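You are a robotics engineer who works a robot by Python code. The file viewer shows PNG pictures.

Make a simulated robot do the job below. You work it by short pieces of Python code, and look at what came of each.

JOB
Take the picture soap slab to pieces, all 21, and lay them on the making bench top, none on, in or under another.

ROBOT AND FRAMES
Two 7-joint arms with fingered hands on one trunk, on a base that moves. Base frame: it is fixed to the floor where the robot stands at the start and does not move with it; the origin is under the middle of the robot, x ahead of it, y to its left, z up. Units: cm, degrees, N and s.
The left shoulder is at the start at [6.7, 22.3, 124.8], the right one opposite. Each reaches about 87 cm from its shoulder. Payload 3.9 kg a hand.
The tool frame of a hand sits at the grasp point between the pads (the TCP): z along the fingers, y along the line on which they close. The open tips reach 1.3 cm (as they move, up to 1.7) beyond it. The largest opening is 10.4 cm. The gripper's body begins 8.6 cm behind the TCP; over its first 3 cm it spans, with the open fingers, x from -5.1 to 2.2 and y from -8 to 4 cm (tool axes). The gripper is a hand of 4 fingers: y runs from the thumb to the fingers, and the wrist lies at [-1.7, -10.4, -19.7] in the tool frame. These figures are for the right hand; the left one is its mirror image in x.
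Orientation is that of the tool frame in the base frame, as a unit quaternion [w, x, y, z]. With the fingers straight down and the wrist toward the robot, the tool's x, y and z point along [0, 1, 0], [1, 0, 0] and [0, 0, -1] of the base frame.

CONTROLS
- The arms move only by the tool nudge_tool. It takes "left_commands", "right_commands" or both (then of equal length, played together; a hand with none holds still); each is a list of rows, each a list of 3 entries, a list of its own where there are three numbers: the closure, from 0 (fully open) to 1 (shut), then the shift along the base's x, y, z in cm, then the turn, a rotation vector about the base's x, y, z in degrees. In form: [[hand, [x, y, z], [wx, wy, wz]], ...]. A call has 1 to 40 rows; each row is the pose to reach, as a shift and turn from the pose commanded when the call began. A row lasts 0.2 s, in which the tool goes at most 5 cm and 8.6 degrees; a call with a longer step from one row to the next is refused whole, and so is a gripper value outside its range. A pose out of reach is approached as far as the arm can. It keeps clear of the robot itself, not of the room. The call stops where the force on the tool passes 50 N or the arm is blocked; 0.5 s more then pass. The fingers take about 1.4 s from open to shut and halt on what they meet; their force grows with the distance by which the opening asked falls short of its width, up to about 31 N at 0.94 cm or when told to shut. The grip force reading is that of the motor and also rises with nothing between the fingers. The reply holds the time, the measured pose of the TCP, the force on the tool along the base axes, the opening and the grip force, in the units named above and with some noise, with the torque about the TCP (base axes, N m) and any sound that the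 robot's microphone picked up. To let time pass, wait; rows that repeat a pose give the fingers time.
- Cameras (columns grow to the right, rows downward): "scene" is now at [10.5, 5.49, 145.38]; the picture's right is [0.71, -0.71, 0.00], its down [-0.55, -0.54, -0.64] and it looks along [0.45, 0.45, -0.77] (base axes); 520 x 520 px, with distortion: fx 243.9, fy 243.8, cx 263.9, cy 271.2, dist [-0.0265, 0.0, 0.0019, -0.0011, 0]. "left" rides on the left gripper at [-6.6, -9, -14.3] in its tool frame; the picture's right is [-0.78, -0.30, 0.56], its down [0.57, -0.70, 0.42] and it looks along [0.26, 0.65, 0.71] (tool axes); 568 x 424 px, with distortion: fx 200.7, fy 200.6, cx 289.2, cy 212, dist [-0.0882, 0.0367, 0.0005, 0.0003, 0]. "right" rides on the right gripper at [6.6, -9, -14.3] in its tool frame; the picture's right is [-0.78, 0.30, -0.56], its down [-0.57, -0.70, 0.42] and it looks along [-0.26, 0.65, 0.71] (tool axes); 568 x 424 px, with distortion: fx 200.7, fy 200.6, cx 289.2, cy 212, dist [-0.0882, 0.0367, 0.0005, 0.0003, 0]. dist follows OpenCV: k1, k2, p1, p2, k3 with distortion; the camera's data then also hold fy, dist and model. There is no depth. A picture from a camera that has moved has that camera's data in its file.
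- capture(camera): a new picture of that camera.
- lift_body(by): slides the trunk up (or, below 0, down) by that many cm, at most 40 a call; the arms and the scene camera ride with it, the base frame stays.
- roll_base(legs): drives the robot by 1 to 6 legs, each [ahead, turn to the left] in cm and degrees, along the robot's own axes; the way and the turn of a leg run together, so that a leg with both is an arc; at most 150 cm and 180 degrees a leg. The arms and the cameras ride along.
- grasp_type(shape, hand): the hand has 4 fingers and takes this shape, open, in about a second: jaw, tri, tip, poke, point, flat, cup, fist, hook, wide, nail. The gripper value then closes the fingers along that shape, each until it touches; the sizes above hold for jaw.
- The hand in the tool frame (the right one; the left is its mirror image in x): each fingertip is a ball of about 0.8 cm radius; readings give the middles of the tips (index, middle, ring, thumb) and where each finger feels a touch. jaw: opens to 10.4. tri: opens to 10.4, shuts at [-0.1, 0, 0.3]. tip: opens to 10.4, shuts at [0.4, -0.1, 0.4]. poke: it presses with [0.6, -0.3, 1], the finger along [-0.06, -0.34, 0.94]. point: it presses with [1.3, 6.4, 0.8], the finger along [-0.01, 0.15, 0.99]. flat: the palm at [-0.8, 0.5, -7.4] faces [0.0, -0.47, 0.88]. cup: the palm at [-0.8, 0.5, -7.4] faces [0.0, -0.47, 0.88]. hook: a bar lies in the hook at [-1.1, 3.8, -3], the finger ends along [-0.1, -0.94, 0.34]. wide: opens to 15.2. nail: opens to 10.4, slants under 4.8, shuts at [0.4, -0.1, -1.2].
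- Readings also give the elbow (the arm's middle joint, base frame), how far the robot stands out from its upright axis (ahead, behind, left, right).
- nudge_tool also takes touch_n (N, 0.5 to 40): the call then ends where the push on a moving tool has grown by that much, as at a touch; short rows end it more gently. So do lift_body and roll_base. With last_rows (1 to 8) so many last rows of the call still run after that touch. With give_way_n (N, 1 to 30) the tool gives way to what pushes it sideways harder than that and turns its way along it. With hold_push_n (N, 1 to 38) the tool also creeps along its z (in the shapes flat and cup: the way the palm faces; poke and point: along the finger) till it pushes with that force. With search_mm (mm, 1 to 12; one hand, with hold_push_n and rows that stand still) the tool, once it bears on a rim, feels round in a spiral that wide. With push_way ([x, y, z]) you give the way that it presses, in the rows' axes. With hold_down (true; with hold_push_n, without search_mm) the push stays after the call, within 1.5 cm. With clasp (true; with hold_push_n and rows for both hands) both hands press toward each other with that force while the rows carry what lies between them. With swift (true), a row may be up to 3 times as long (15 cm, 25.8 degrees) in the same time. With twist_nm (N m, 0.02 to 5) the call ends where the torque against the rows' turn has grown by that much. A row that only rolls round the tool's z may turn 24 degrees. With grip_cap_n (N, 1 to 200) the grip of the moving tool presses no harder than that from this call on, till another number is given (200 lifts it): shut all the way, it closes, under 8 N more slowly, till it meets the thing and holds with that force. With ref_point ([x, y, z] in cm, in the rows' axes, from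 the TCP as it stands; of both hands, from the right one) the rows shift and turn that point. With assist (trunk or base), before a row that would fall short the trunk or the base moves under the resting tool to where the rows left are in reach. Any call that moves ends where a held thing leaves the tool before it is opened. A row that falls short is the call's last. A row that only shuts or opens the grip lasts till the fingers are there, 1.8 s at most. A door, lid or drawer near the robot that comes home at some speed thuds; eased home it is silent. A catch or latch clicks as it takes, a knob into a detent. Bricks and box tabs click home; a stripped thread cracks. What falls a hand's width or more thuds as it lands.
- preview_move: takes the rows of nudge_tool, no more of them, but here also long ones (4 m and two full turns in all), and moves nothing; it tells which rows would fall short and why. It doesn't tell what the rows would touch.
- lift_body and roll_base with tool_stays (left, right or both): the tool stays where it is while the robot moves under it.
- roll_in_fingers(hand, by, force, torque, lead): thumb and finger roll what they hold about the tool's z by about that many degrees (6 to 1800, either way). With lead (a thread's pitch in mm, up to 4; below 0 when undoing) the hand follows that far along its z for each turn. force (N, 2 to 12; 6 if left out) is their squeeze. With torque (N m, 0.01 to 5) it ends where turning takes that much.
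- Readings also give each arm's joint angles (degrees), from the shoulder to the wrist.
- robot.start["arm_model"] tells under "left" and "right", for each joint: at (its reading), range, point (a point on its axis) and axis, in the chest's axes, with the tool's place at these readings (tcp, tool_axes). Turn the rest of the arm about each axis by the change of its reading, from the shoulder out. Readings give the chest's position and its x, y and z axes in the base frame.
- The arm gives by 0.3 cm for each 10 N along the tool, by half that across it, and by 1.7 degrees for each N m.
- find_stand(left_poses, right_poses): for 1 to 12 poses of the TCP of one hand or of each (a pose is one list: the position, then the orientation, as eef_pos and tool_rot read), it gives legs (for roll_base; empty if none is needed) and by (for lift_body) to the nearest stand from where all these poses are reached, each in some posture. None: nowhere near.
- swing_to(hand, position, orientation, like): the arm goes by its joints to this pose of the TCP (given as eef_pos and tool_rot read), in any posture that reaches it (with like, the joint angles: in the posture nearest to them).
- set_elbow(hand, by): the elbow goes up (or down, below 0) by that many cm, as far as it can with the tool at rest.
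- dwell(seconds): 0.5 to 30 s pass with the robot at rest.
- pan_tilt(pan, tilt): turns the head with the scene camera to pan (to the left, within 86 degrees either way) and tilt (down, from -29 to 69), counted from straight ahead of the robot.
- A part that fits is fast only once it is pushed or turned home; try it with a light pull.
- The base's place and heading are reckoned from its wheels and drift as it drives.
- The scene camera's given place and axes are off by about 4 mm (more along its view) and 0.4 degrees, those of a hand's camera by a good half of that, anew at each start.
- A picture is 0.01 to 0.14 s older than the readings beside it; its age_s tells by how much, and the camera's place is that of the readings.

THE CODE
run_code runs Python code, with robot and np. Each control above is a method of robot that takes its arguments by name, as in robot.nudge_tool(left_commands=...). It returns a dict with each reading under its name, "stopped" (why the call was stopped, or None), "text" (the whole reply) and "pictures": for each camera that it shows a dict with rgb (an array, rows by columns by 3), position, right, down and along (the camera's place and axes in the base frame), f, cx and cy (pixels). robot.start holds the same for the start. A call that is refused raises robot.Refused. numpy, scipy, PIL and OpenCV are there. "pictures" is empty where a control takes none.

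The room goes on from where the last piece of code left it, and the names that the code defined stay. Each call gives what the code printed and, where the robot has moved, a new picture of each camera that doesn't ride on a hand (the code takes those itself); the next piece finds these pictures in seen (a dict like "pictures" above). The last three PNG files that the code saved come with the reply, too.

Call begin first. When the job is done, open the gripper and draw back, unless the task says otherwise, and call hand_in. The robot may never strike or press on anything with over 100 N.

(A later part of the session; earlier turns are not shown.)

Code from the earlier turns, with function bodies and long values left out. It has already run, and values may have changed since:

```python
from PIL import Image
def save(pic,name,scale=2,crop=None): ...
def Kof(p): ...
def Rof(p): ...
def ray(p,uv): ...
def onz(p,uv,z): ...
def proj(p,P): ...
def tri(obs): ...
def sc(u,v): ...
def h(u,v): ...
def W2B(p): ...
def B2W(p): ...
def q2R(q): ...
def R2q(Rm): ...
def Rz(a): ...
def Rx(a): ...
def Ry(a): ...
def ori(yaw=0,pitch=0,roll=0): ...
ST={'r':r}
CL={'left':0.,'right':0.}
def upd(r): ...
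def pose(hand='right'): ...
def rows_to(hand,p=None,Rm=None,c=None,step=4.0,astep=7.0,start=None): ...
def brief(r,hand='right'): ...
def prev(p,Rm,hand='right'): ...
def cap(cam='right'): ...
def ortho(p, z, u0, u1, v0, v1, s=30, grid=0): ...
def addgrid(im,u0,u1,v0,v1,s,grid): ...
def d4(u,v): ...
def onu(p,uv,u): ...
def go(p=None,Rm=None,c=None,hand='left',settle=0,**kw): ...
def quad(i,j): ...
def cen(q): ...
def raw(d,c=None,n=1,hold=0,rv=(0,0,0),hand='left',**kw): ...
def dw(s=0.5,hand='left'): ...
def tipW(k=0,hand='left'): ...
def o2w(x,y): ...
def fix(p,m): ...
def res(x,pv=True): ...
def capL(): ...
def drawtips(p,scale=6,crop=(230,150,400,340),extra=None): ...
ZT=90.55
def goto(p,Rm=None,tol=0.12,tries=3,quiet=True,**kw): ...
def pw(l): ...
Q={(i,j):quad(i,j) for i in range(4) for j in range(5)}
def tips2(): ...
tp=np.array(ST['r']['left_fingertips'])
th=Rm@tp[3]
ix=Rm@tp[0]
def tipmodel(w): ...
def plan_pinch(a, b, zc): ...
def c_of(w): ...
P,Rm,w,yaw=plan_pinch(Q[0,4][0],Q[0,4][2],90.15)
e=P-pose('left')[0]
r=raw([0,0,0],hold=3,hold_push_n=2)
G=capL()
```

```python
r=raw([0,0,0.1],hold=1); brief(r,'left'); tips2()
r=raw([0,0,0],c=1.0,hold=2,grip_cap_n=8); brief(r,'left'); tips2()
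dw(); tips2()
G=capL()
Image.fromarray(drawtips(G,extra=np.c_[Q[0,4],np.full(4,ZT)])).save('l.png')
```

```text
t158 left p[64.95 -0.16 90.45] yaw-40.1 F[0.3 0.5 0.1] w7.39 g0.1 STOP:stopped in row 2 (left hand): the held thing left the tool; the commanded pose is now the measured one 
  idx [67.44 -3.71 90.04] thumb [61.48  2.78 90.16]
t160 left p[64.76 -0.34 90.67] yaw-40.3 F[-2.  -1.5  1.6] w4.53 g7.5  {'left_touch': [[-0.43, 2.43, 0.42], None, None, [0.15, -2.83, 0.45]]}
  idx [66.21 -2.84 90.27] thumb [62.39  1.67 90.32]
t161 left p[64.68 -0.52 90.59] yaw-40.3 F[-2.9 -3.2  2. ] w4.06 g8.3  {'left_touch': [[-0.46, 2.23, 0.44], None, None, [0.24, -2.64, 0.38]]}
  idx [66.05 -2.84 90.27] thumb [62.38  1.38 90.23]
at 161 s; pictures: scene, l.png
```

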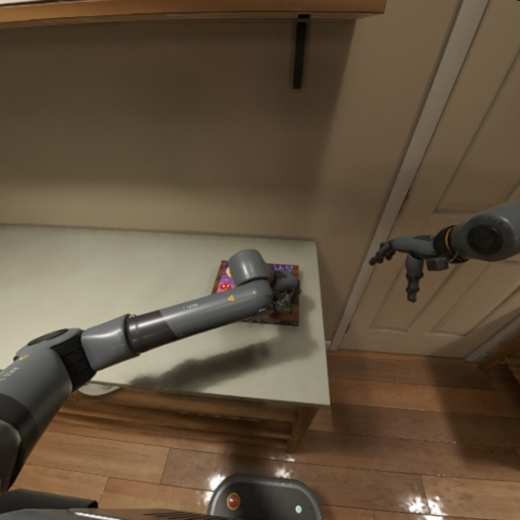

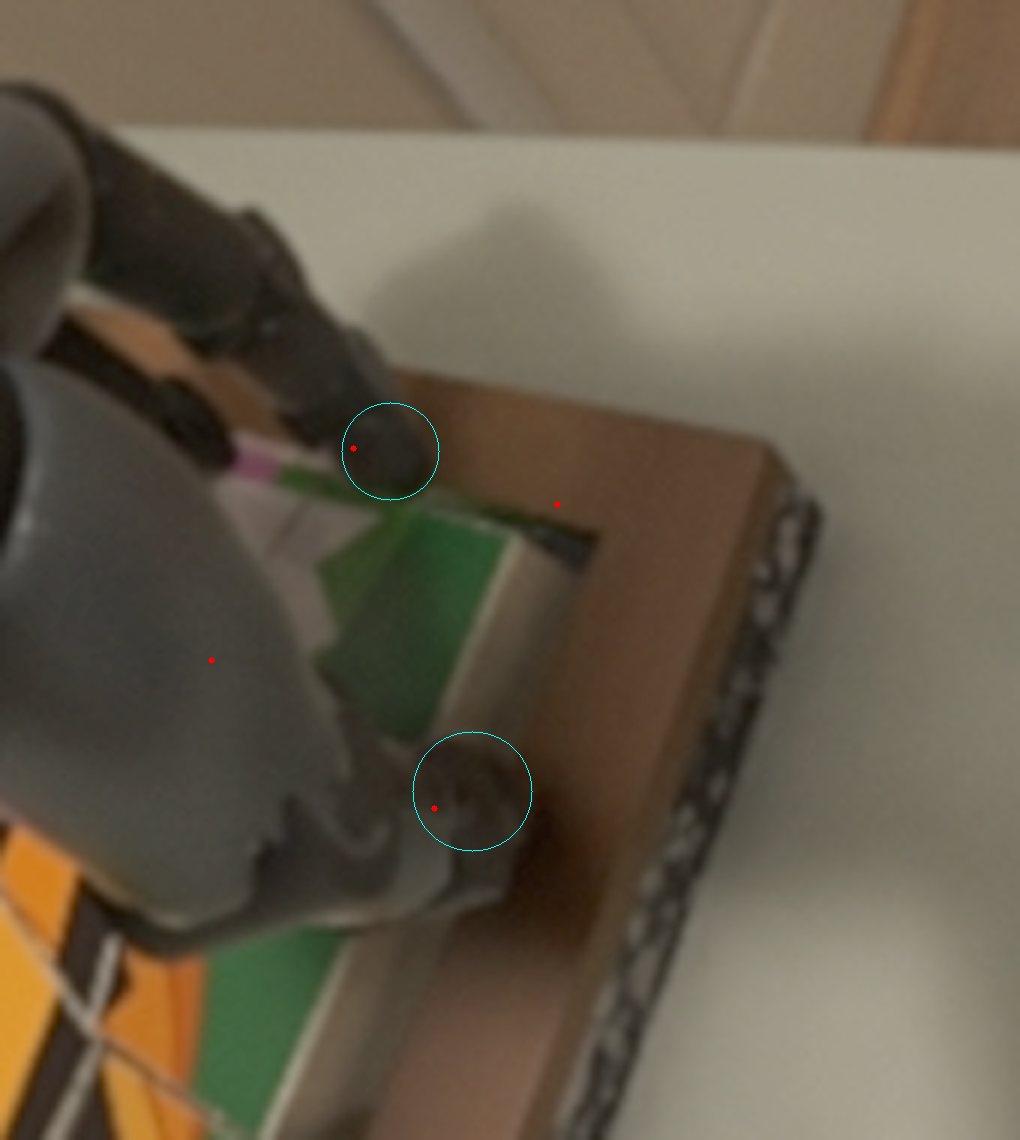

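```python
r=raw([0,0,0],c=c_of(7.2),hold=1); brief(r,'left'); tips2()
r=raw([0,0,4],n=2); brief(r,'left')
go([70,8,97],ori(0),settle=2); G=capL()
Image.fromarray(ortho(G,ZT,57,85,-10,24,32,2)).save('o.png')
Image.fromarray(ortho(G,ZT,60,72,-6,8,70,1)).save('o2.png')
```

```text
t163 left p[64.71 -0.23 90.55] yaw-40.1 F[ 0.5 -0.1 -0.3] w7.37 g0.1  
  idx [67.21 -3.76 90.18] thumb [61.29  2.67 90.23]
t164 left p[65.08 -0.29 94.76] yaw-40.1 F[ 0.7  0.1 -0.5] w7.25 g0.0  
t165 left p[69.92  8.16 97.11] yaw-0.3 F[ 0.7  0.1 -0.5] w7.25 g0.1
at 165 s; pictures: scene, o.png, o2.png
```

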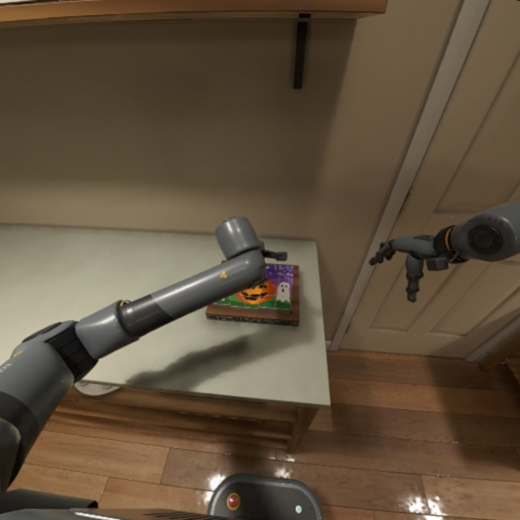

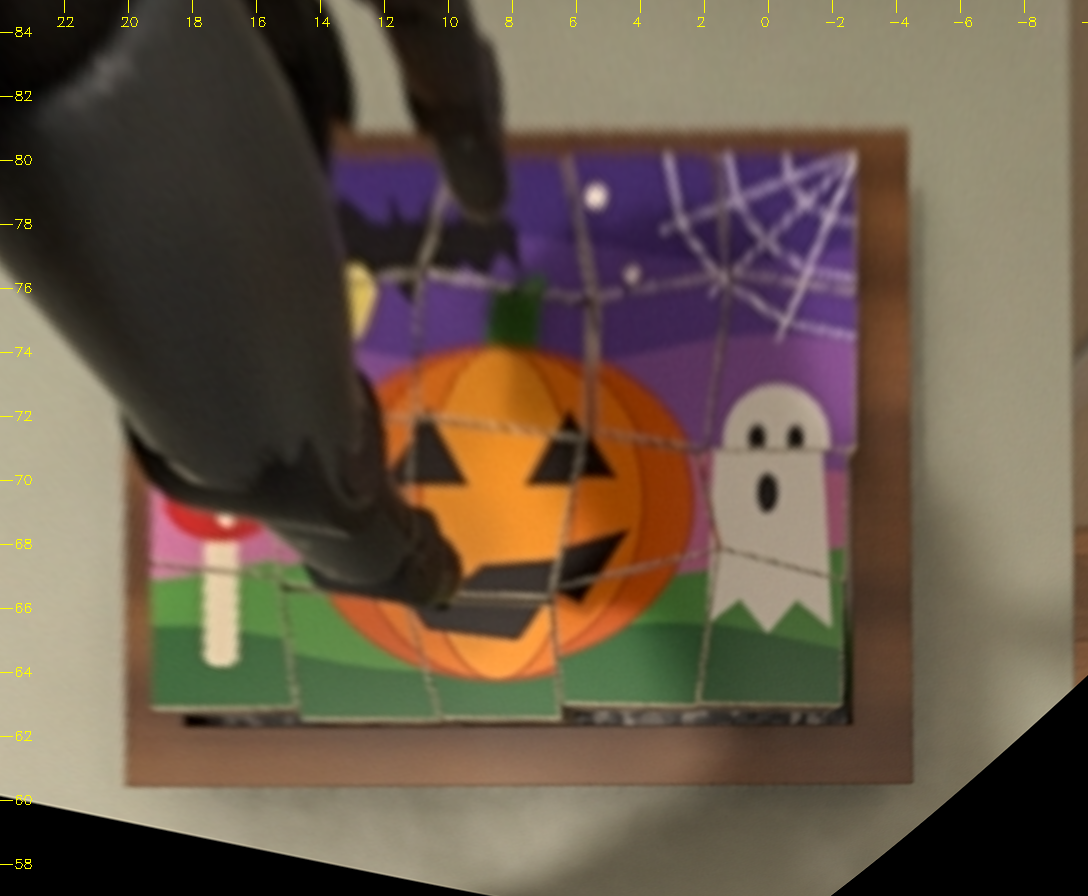

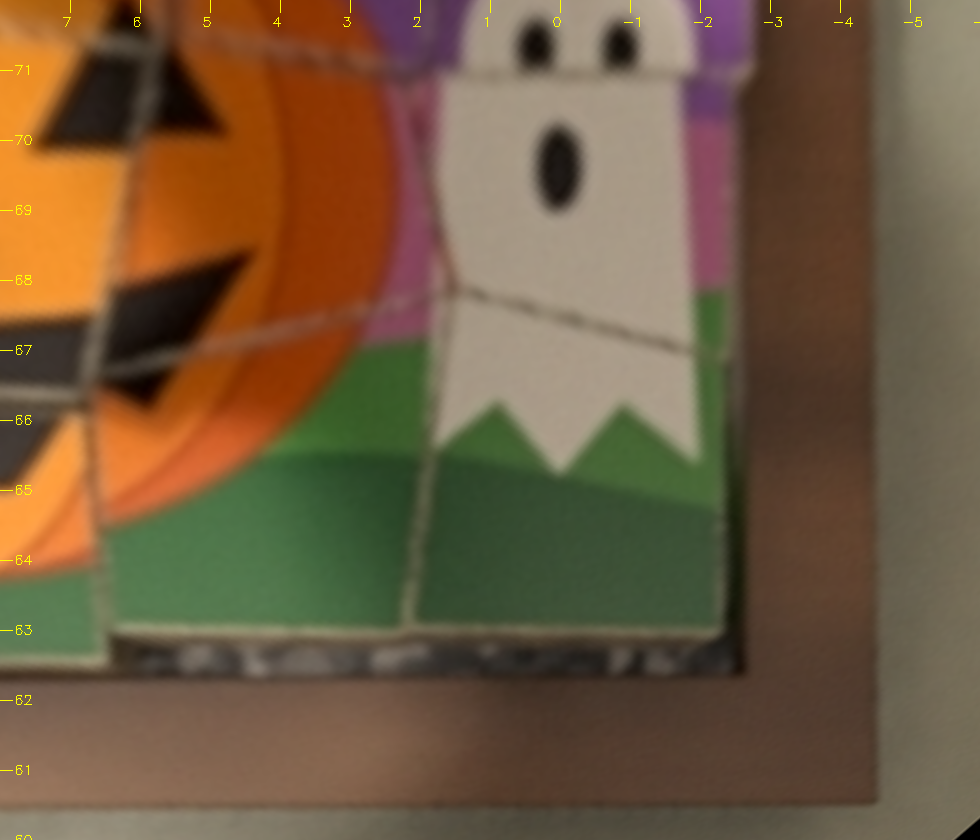

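```python
def closedmid():
    tp=np.array(ST['r']['left_fingertips']); return (tp[0]+tp[3])/2
def drag(frm,d,yaw=-45,push=3,lift=3,n=None,verbose=True):
    Rm=ori(yaw)
    if CL['left']<1: raw([0,0,0],c=1.0,hold=1,grip_cap_n=8)
    P=np.r_[frm,ZT+0.9]-Rm@closedmid()
    go(P+[0,0,3],Rm,quiet=True); goto(P+[0,0,0.7],Rm,tol=0.2)
    r=raw([0,0,-1.4],n=9,touch_n=2.5)
    if verbose: brief(r,'left'); tips2()
    n=n or int(max(4,np.linalg.norm(d)/0.3))
    dB=W2B([d[0],d[1],0])
    rows=[[1.0,[0,0,0],[0,0,0]]]*2+[[1.0,(dB*i/n).tolist(),[0,0,0]] for i in range(1,n+1)]
    r=upd(robot.nudge_tool(left_commands=rows+[rows[-1]],hold_push_n=push))
    if verbose: brief(r,'left'); tips2()
    r=raw([0,0,lift],n=2)
    if r['stopped']: r=raw([0,0,lift],n=2)
    return r
drag([65.3,0.1],[-0.9,-0.9])
go([70,8,97],ori(0),settle=2); G=capL()
Image.fromarray(ortho(G,ZT,60,72,-6,8,70,1)).save('o2.png')
```

```text
t174 left p[65.72  0.07 91.87] yaw-44.8 F[-0.5  0.3  0.4] w0.02 g8.0 STOP:stopped in row 8 (left hand): the force on the tool changed by as much as was asked; the commanded pose now lies on the row's line, as far along as the tool got 
  idx [65.33 -0.55 91.49] thumb [65.41  0.67 91.67]
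t176 left p[64.83 -0.75 91.8 ] yaw-44.8 F[0.4 0.1 1.9] w0.02 g8.3  
  idx [64.47 -1.28 91.36] thumb [64.52 -0.15 91.6 ]
t179 left p[69.87  7.96 96.82] yaw-0.2 F[0.  0.1 0.8] w0.02 g7.7
at 179 s; pictures: scene, o2.png
```

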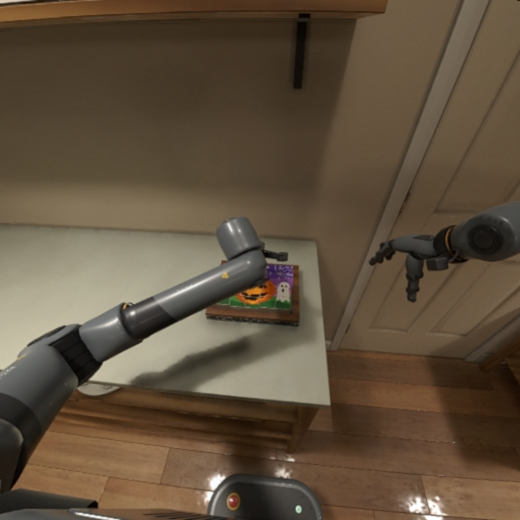

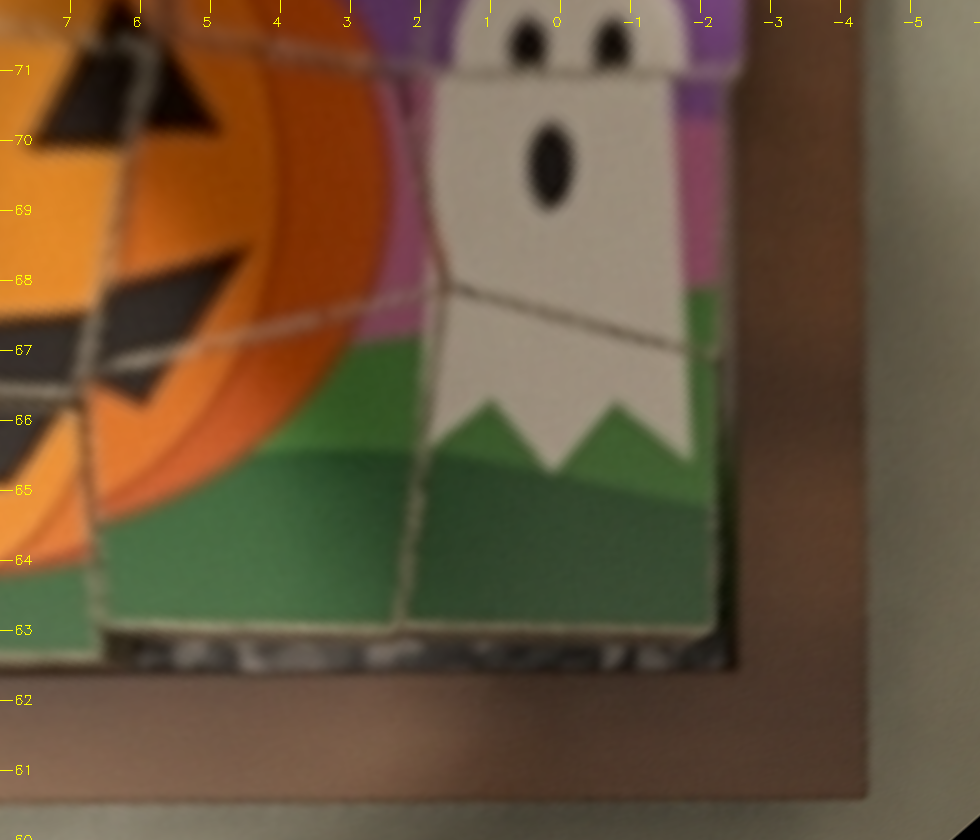

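```python
CL['left']=0.
r=upd(robot.grasp_type(shape='point',hand='left')); print(r['left_fingertips'])
r=raw([0,0,0],hold=4); print(r['left_fingertips'])
def oriP(yaw,pitch): return ori(yaw)@Rx(-pitch)   # pitch>0: fingers tilt toward tool +y
Rm=oriP(20,10); print(Rm[:,2])
tp=np.array(r['left_fingertips']); print([np.round(Rm@t,2) for t in tp])
P=np.array([65.3,0.1,ZT+0.8])-Rm@tp[0]
go(P+[0,0,4],Rm,quiet=True); goto(P+[0,0,0.7],Rm,tol=0.2); tips2()
r=raw([0,0,-1.4],n=9,touch_n=2.5); brief(r,'left'); tips2(); print(r['left_fingertips'])
r=raw([0,0,0],hold=3,hold_push_n=3,push_way=[0,0,-1]); brief(r,'left'); tips2(); print(r['left_fingertips'])
save(capL(),'l.png')
```

```text
[[-1.29, 6.46, -0.07], [1.05, -0.72, -5.43], [2.98, -0.93, -5.51], [-2.18, 4.02, -2.12]]
[[-1.26, 6.34, 0.01], [1.15, -0.63, -5.59], [3.0, -0.99, -6.13], [-1.82, 2.97, -2.59]]
[ 0.16317591  0.05939117 -0.98480775]
[array([6.3 , 0.95, 1.09]), array([-1.89,  0.54,  5.4 ]), array([-2.94,  2.12,  5.86]), array([ 2.95, -0.86,  3.07])]
  idx [65.42  0.14 91.96] thumb [62.07 -1.67 93.95]
t186 left p[59.28 -0.73 90.  ] yaw19.7 F[-1.2  0.1  2.3] w0.0 g0.0 STOP:stopped in row 8 (left hand): the force on the tool changed by as much as was asked; the commanded pose now lies on the row's line, as far along as the tool got {'left_touch': [[-1.27, 6.17, 0.63], None, None, None]}
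  idx [65.58  0.19 91.11] thumb [62.21 -1.62 93.07]
[[-1.26, 6.34, 0.01], [1.15, -0.63, -5.59], [3.0, -0.99, -6.13], [-1.82, 2.97, -2.59]]
t187 left p[59.29 -0.72 89.96] yaw19.7 F[-0.5  0.2  1.9] w9.62 g0.0  {'left_touch': [[-1.26, 6.19, 0.48], None, None, None]}
  idx [65.58  0.18 91.05] thumb [62.24 -1.6  93.02]
[[-1.28, 6.31, 0.01], [1.15, -0.63, -5.59], [3.0, -0.99, -6.13], [-1.82, 2.97, -2.59]]
at 187 s; pictures: scene, l.png
```

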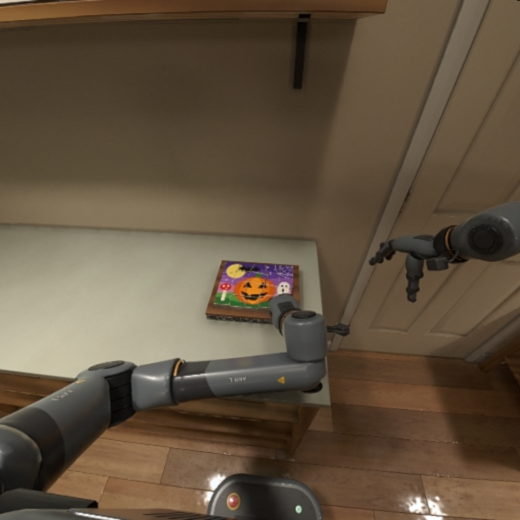

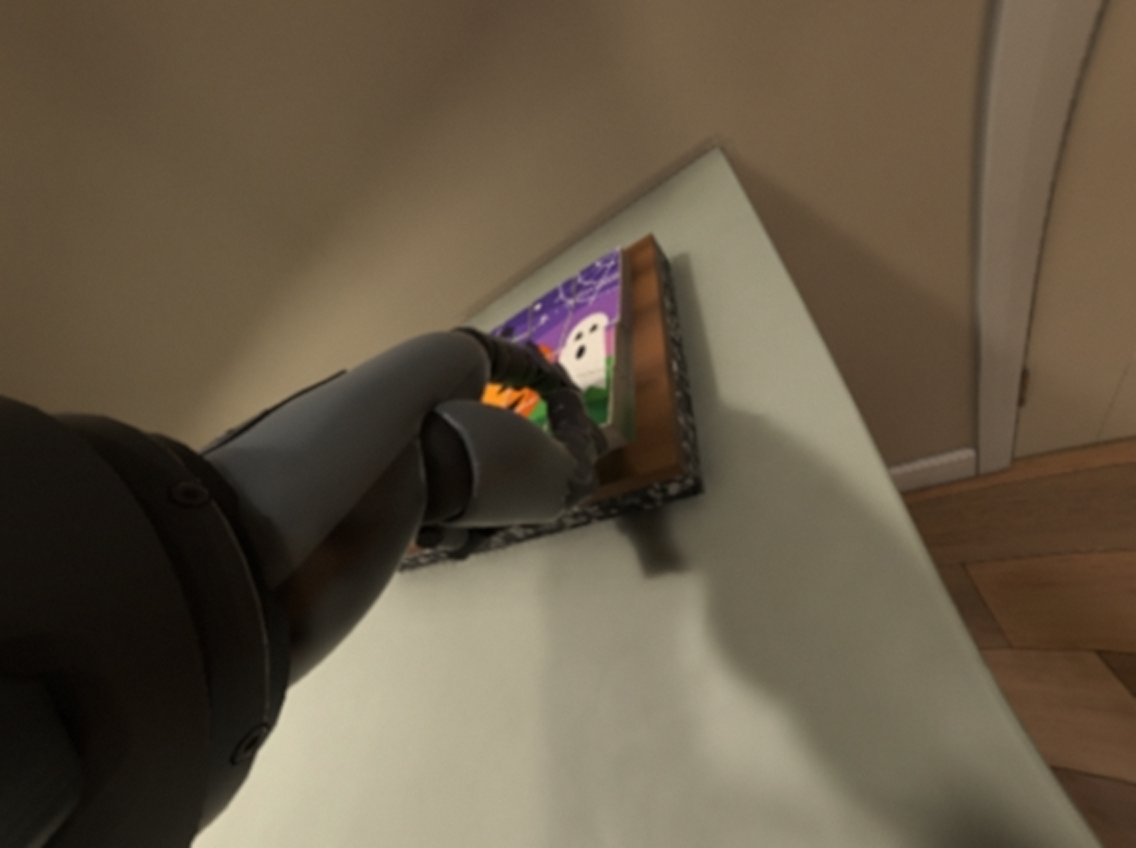

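```python
r=raw([-0.9,-0.8,0],n=6,hold=2,hold_push_n=3,push_way=[0,0,-1]); brief(r,'left'); tips2(); print(r['left_fingertips'])
r=raw([0,0,4],n=2); brief(r,'left')
go([70,8,97],ori(0),settle=2); G=capL()
Image.fromarray(ortho(G,ZT,60,72,-6,8,70,1)).save('o2.png')
```

```text
t189 left p[58.32 -1.61 90.04] yaw20.0 F[0.2 1.4 3.2] w0.01 g0.0  {'left_touch': [[-1.31, 6.22, 0.69], None, None, None]}
  idx [64.61 -0.74 91.1 ] thumb [61.26 -2.48 93.11]
[[-1.34, 6.3, 0.05], [1.15, -0.63, -5.59], [3.0, -0.99, -6.13], [-1.82, 2.97, -2.59]]
t190 left p[58.29 -1.74 93.88] yaw19.6 F[ 0.8 -1.5  0.7] w0.01 g0.1  
t192 left p[70.2   8.18 97.04] yaw0.4 F[-0.8  0.   0. ] w0.01 g0.1
at 191 s; pictures: scene, o2.png
```

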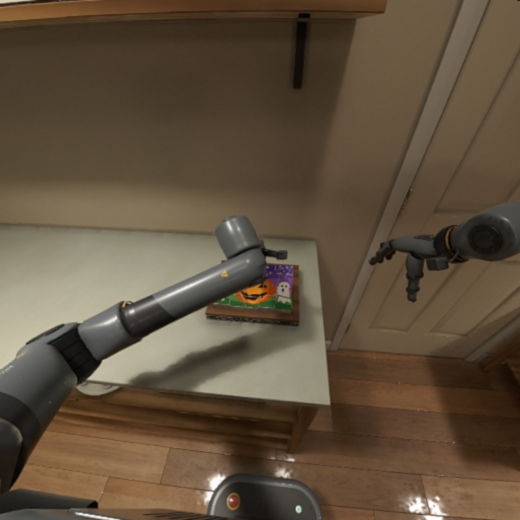

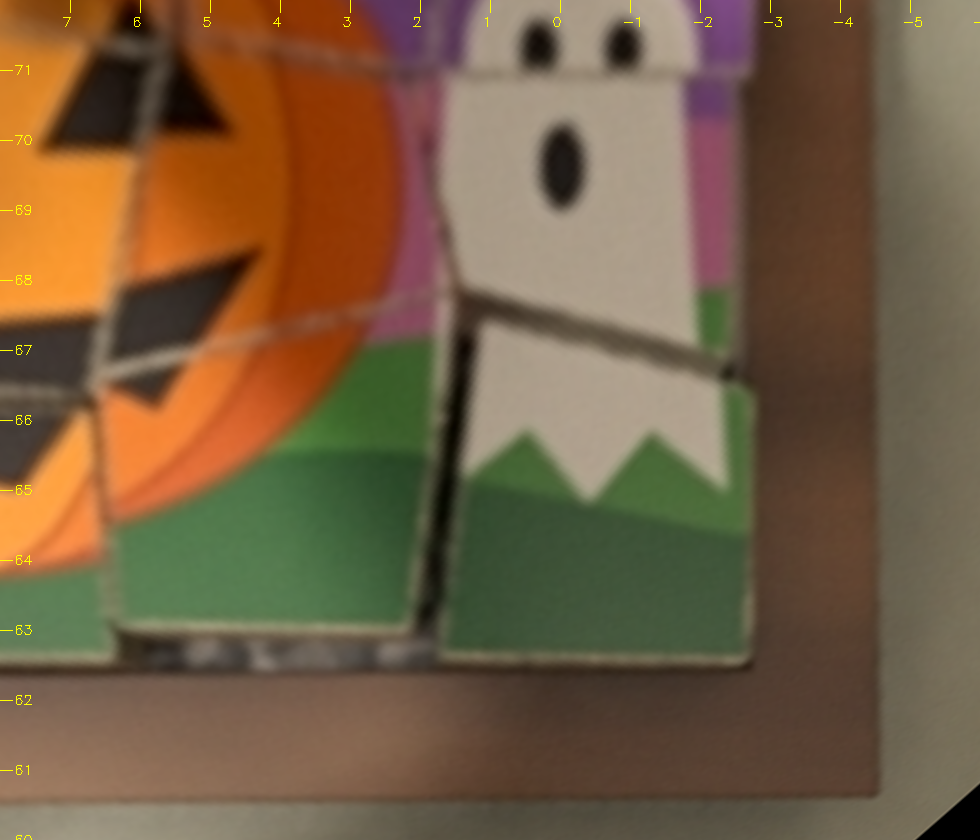

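```python
def plan_c(a,b,zc):
    # a,b ball centres thumb,index
    a=np.array(a,float);b=np.array(b,float); d=(b-a)/np.linalg.norm(b-a)
    return plan_pinch(a+0.75*d,b-0.75*d,zc)
Q[0,4]=np.array([(62.52,1.72),(62.5,-2.74),(66.4,-2.8),(67.35,1.2)])
CL['left']=0.
upd(robot.grasp_type(shape='tip',hand='left'))
P,Rm,w,yaw=plan_c((62.45,2.30),(63.95,-3.33),90.2); print(P,w,yaw)
r=raw([0,0,0],c=c_of(w+1.7),hold=1,grip_cap_n=8)
goto(P+[0,0,4],Rm); goto(P+[0,0,1.3],Rm,quiet=False,tol=0.08); tips2()
e=P-pose('left')[0]
r=raw([e[0],e[1],e[2]],n=9,touch_n=3); brief(r,'left'); tips2()
G=capL()
Image.fromarray(drawtips(G,extra=np.c_[Q[0,4],np.full(4,ZT)])).save('l.png')
```

```text
[63.68079839 -0.43476015 90.5470543 ] 4.326396828229261 -65.10300783125385
t200 left p[63.67 -0.47 91.84] yaw-65.4 F[-0.  -0.1  0. ] w6.13 g0.1  
  idx [64.2  -4.17 91.49] thumb [62.09  3.01 91.44]
t202 left p[63.61 -0.4  90.62] yaw-65.4 F[ 0.1 -0.4  0.8] w6.13 g0.1  {'left_touch': [None, None, None, [-0.46, -4.36, 1.34]]}
  idx [64.14 -4.1  90.27] thumb [62.04  3.08 90.22]
at 202 s; pictures: scene, l.png
```

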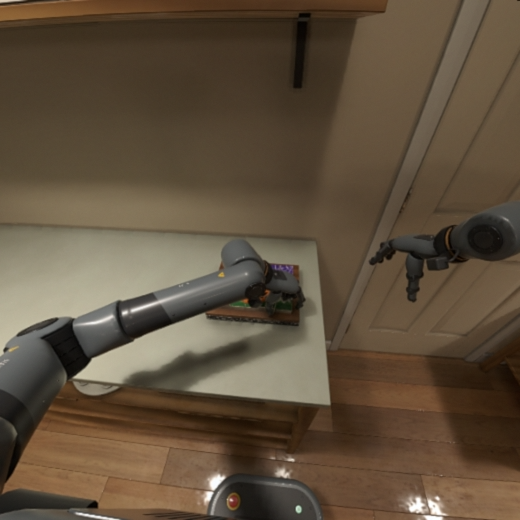

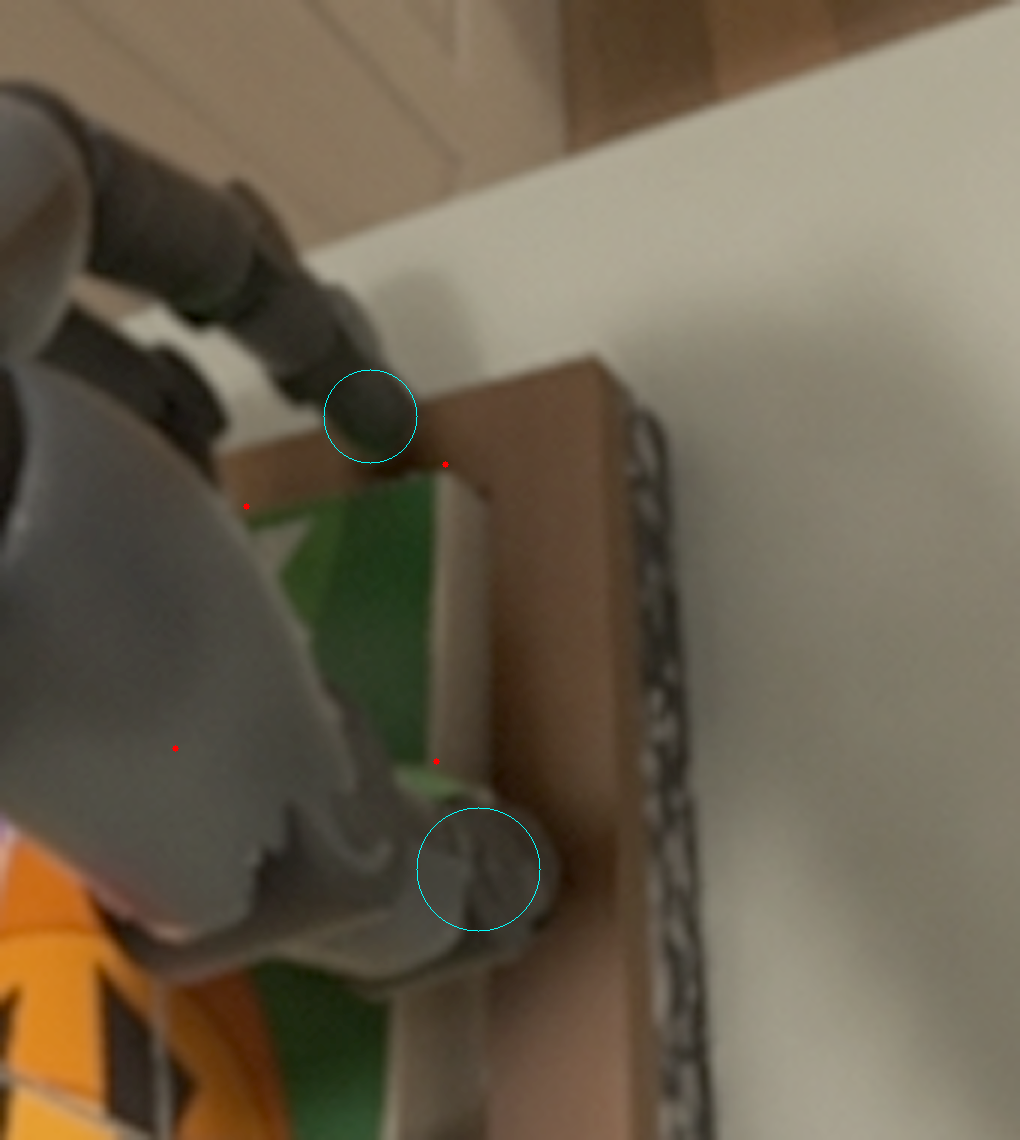

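```python
r=raw([0.1,0,0.1],hold=1); brief(r,'left'); tips2()
r=raw([0,0,0],c=c_of(5.1),hold=2); brief(r,'left'); tips2()
for i in range(5):
    r=raw([0.1,0,0.0],hold=2); brief(r,'left'); tips2()
    t=r.get('left_touch')
    if t and t[3] is not None and t[3][2]<0.9: break
    if tipW(3)[0]>62.55: break
G=capL()
Image.fromarray(drawtips(G,extra=np.c_[Q[0,4],np.full(4,ZT)])).save('l.png')
```

```text
t202 left p[63.75 -0.44 90.7 ] yaw-65.4 F[-0.1 -0.6 -0.2] w6.13 g0.1  
  idx [64.28 -4.14 90.35] thumb [62.17  3.04 90.3 ]
t204 left p[63.75 -0.42 90.71] yaw-65.4 F[-0.3  0.3  0.3] w5.2 g0.0  
  idx [64.21 -3.88 90.32] thumb [62.3   2.81 90.38]
t205 left p[63.76 -0.32 90.73] yaw-65.4 F[-1.5 -1.6  0.1] w5.22 g0.0  {'left_touch': [None, None, None, [0.7, -3.05, 0.32]]}
  idx [64.29 -3.63 90.39] thumb [62.18  2.7  90.35]
at 205 s; pictures: scene, l.png
```

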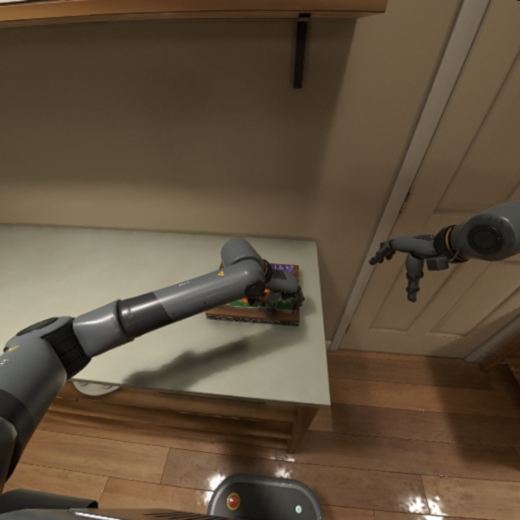

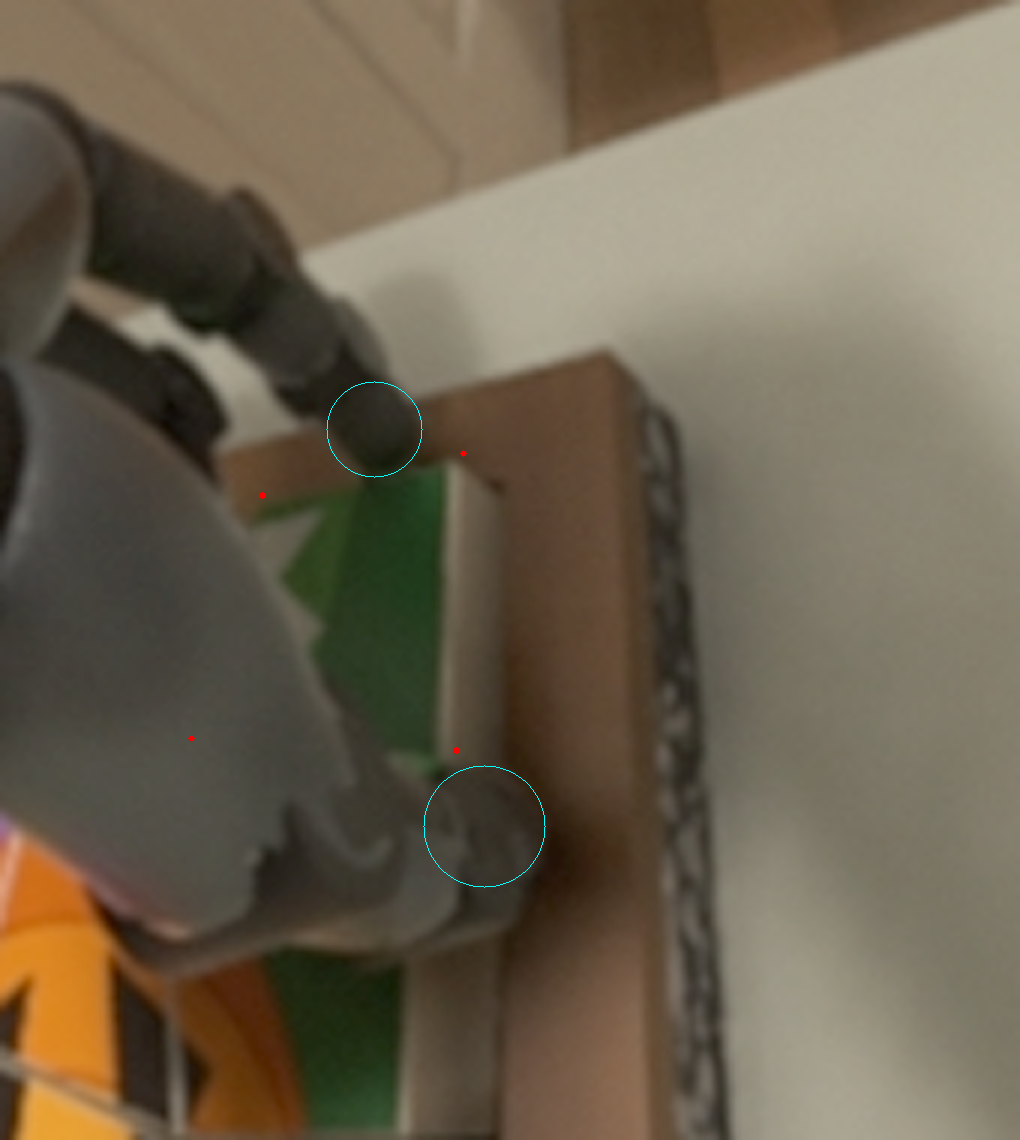

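```python
r=raw([0,0,0],c=1.0,hold=1,grip_cap_n=8); brief(r,'left'); tips2()
dw(); tips2(); dw(); tips2()
G=capL()
Image.fromarray(drawtips(G,extra=np.c_[Q[0,4],np.full(4,ZT)])).save('l.png')
```

```text
t206 left p[63.72 -0.29 90.75] yaw-65.2 F[-1.1 -0.2 -0.5] w4.18 g8.2  {'left_touch': [[-0.79, 2.18, 0.46], None, None, [0.11, -2.64, 0.3]]}
  idx [64.01 -3.1  90.44] thumb [62.42  2.49 90.35]
t206 left p[63.72 -0.29 90.72] yaw-65.2 F[-1.6  1.4 -0.6] w4.22 g8.4  {'left_touch': [[-0.7, 2.26, 0.44], None, None, [0.13, -2.51, 0.29]]}
  idx [64.01 -3.1  90.41] thumb [62.42  2.49 90.32]
t207 left p[63.72 -0.29 90.73] yaw-65.2 F[-2.3 -0.2  0.1] w4.22 g8.3  {'left_touch': [[-0.66, 2.17, 0.52], None, None, [0.09, -2.55, 0.36]]}
  idx [64.01 -3.1  90.42] thumb [62.42  2.49 90.33]
at 207 s; pictures: scene, l.png
```

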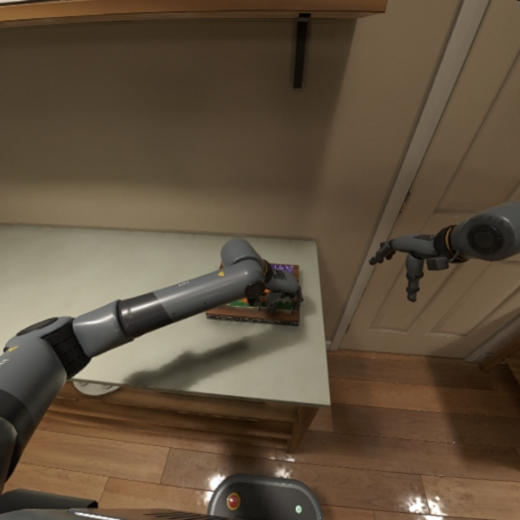

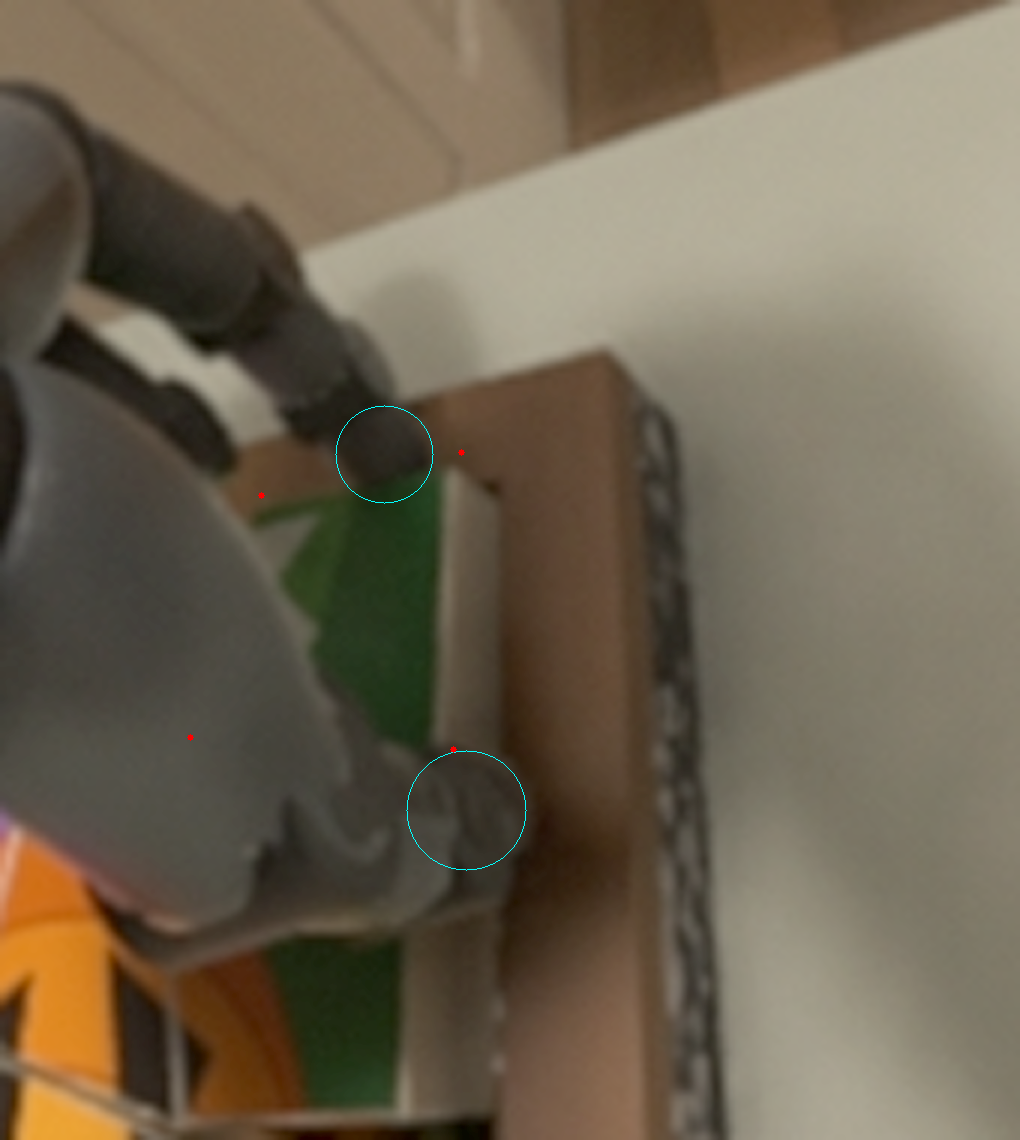

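```python
r=raw([-0.05,0,0.7],n=4,hold=1); brief(r,'left'); tips2()
G=capL()
Image.fromarray(drawtips(G,extra=np.c_[Q[0,4],np.full(4,ZT+0.7)])).save('l.png')
save(cap('right'),'r.png',6,(100,70,260,210))
```

```text
t208 left p[63.86 -0.31 91.53] yaw-65.2 F[-1.   0.  -0.5] w4.21 g8.1  {'left_touch': [[-0.71, 2.22, 0.41], None, None, [0.11, -2.48, 0.32]]}
  idx [64.16 -3.12 91.22] thumb [62.57  2.48 91.13]
at 208 s; pictures: scene, l.png, r.png
```

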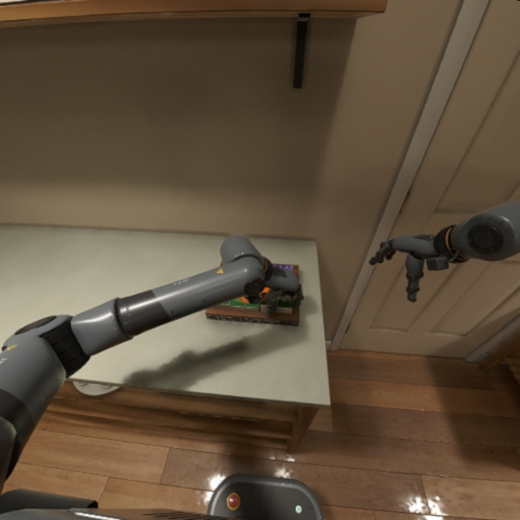

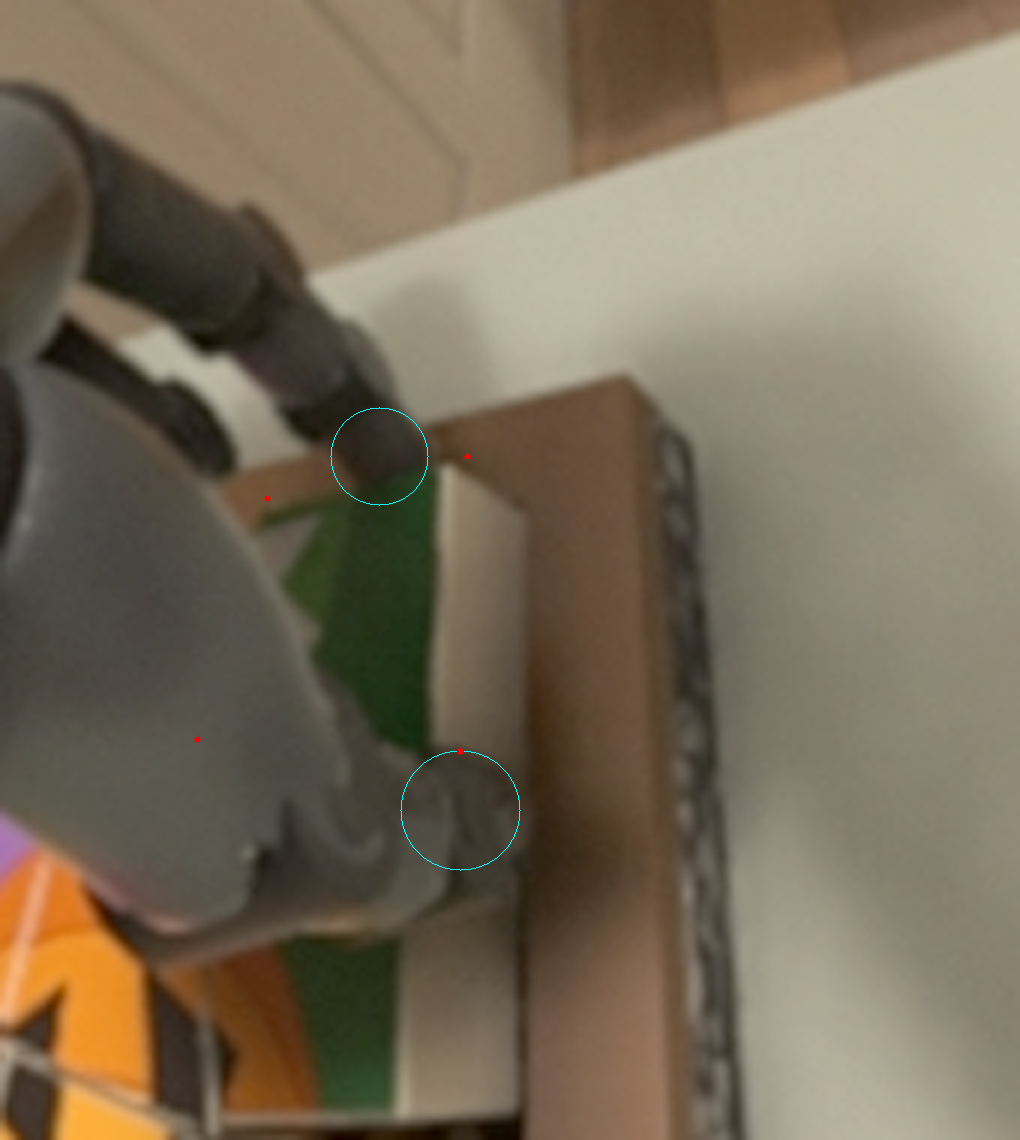

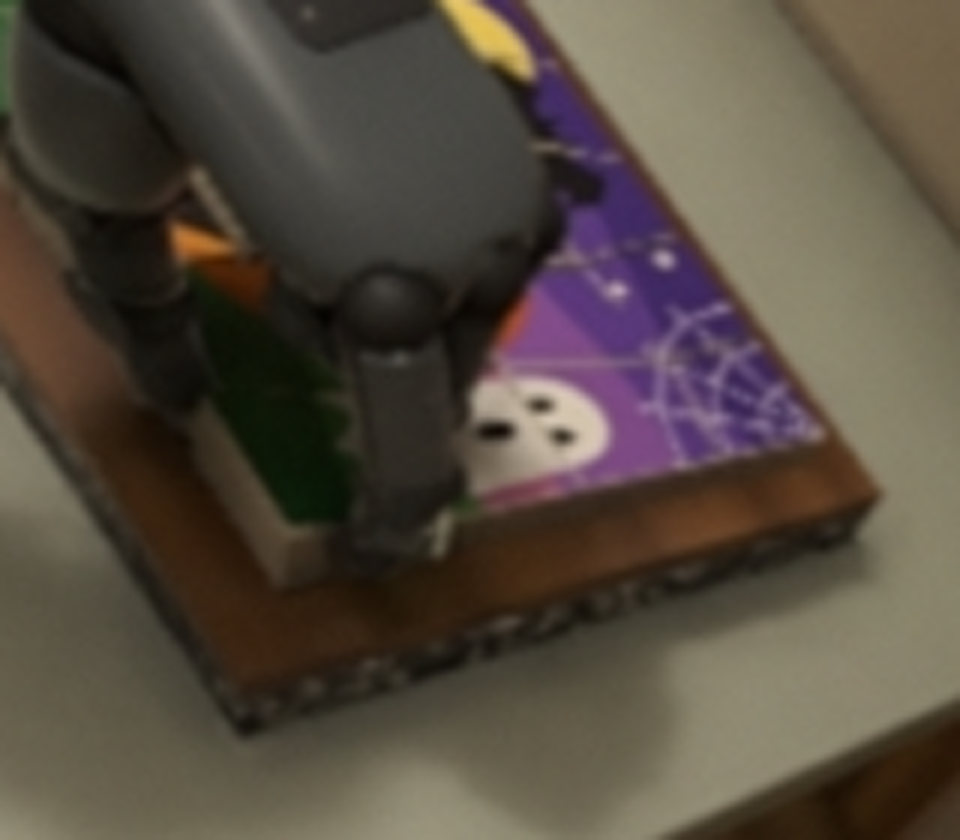

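```python
r=raw([-0.1,0,-0.45],n=4,hold=1); brief(r,'left'); tips2()
r=raw([-0.25,-0.05,0],n=3,hold=2); brief(r,'left'); tips2()
a1=drawtips(capL(),scale=4)
r=raw([-0.1,0,0.9],n=5,hold=1); brief(r,'left'); tips2()
a2=drawtips(capL(),scale=4)
Image.fromarray(np.hstack([a1,a2])).save('l.png')
```

```text
t209 left p[63.62 -0.16 91.07] yaw-65.2 F[ 0.3  0.1 -0.5] w4.18 g8.3  {'left_touch': [[-0.64, 2.23, 0.37], None, None, [0.06, -2.4, 0.34]]}
  idx [63.92 -2.97 90.76] thumb [62.43  2.61 90.73]
t211 left p[63.55 -0.48 91.01] yaw-65.4 F[ 1.9  0.1 -0.4] w4.1 g8.1  {'left_touch': [[-0.75, 2.26, 0.4], None, None, [0.03, -2.45, 0.29]]}
  idx [63.84 -3.29 90.7 ] thumb [62.29  2.29 90.72]
t212 left p[63.13 -0.45 91.93] yaw-65.4 F[-1.  -0.7  0.5] w4.1 g8.3  {'left_touch': [[-0.7, 2.22, 0.36], None, None, [0.03, -2.43, 0.33]]}
  idx [63.42 -3.26 91.62] thumb [61.87  2.32 91.64]
at 212 s; pictures: scene, l.png
```

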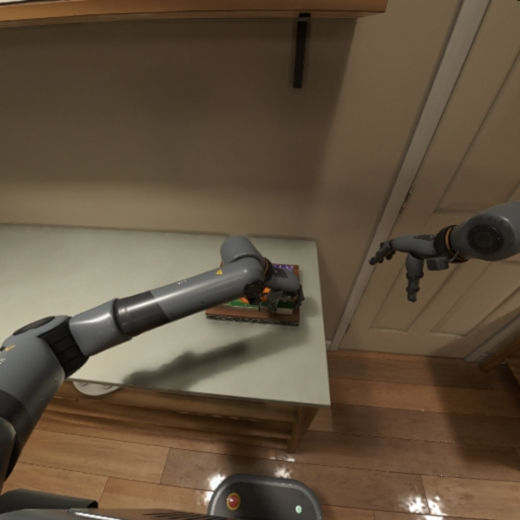

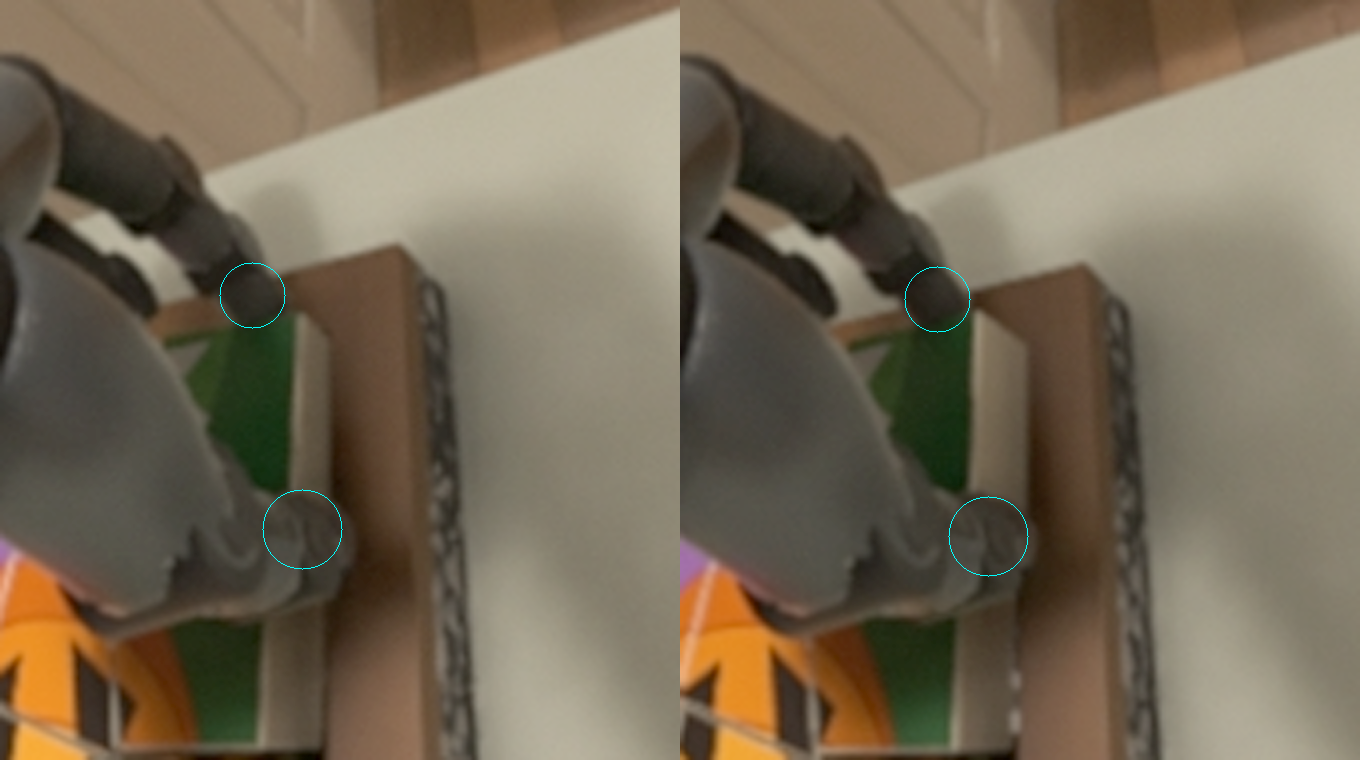

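```python
r=raw([-0.3,-0.2,1.6],n=4); brief(r,'left')
r=raw([-12.5,-1.5,0],n=10); brief(r,'left')
a1=drawtips(capL(),scale=4)
p=pose('left')[0]
r=raw([0,0,89.6-p[2]],n=5,touch_n=4); brief(r,'left')
r=raw([0,0,-1.8],n=14,touch_n=2); brief(r,'left'); tips2()
a2=drawtips(capL(),scale=4)
Image.fromarray(np.hstack([a1,a2])).save('l.png')
save(cap('right'),'r.png',4,(0,70,260,290))
```

```text
t214 left p[62.99 -0.59 93.55] yaw-65.4 F[ 0.3 -0.5 -1.3] w4.1 g7.7  {'left_touch': [[-0.74, 2.17, 0.38], None, None, [-0.05, -2.38, 0.29]]}
t216 left p[50.4  -2.09 93.61] yaw-65.2 F[-0.7 -0.6 -0.1] w4.1 g7.5  {'left_touch': [[-0.68, 2.22, 0.34], None, None, [0.03, -2.45, 0.33]]}
t218 left p[50.42 -2.06 89.66] yaw-65.3 F[-0.1 -0.2 -0.5] w4.15 g8.2  {'left_touch': [[-0.73, 2.22, 0.46], None, None, [0.09, -2.41, 0.35]]}
t221 left p[50.41 -1.97 88.47] yaw-65.3 F[ 0.5 -0.1  0.6] w4.15 g8.2 STOP:stopped in row 11 (left hand): the force on the tool changed by as much as was asked; the commanded pose now lies on the row's line, as far along as the tool got {'left_touch': [[-0.65, 2.24, 0.42], None, None, [0.05, -2.4, 0.35]]}
  idx [50.7  -4.78 88.15] thumb [49.    0.82 88.15]
at 221 s; pictures: scene, l.png, r.png
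```

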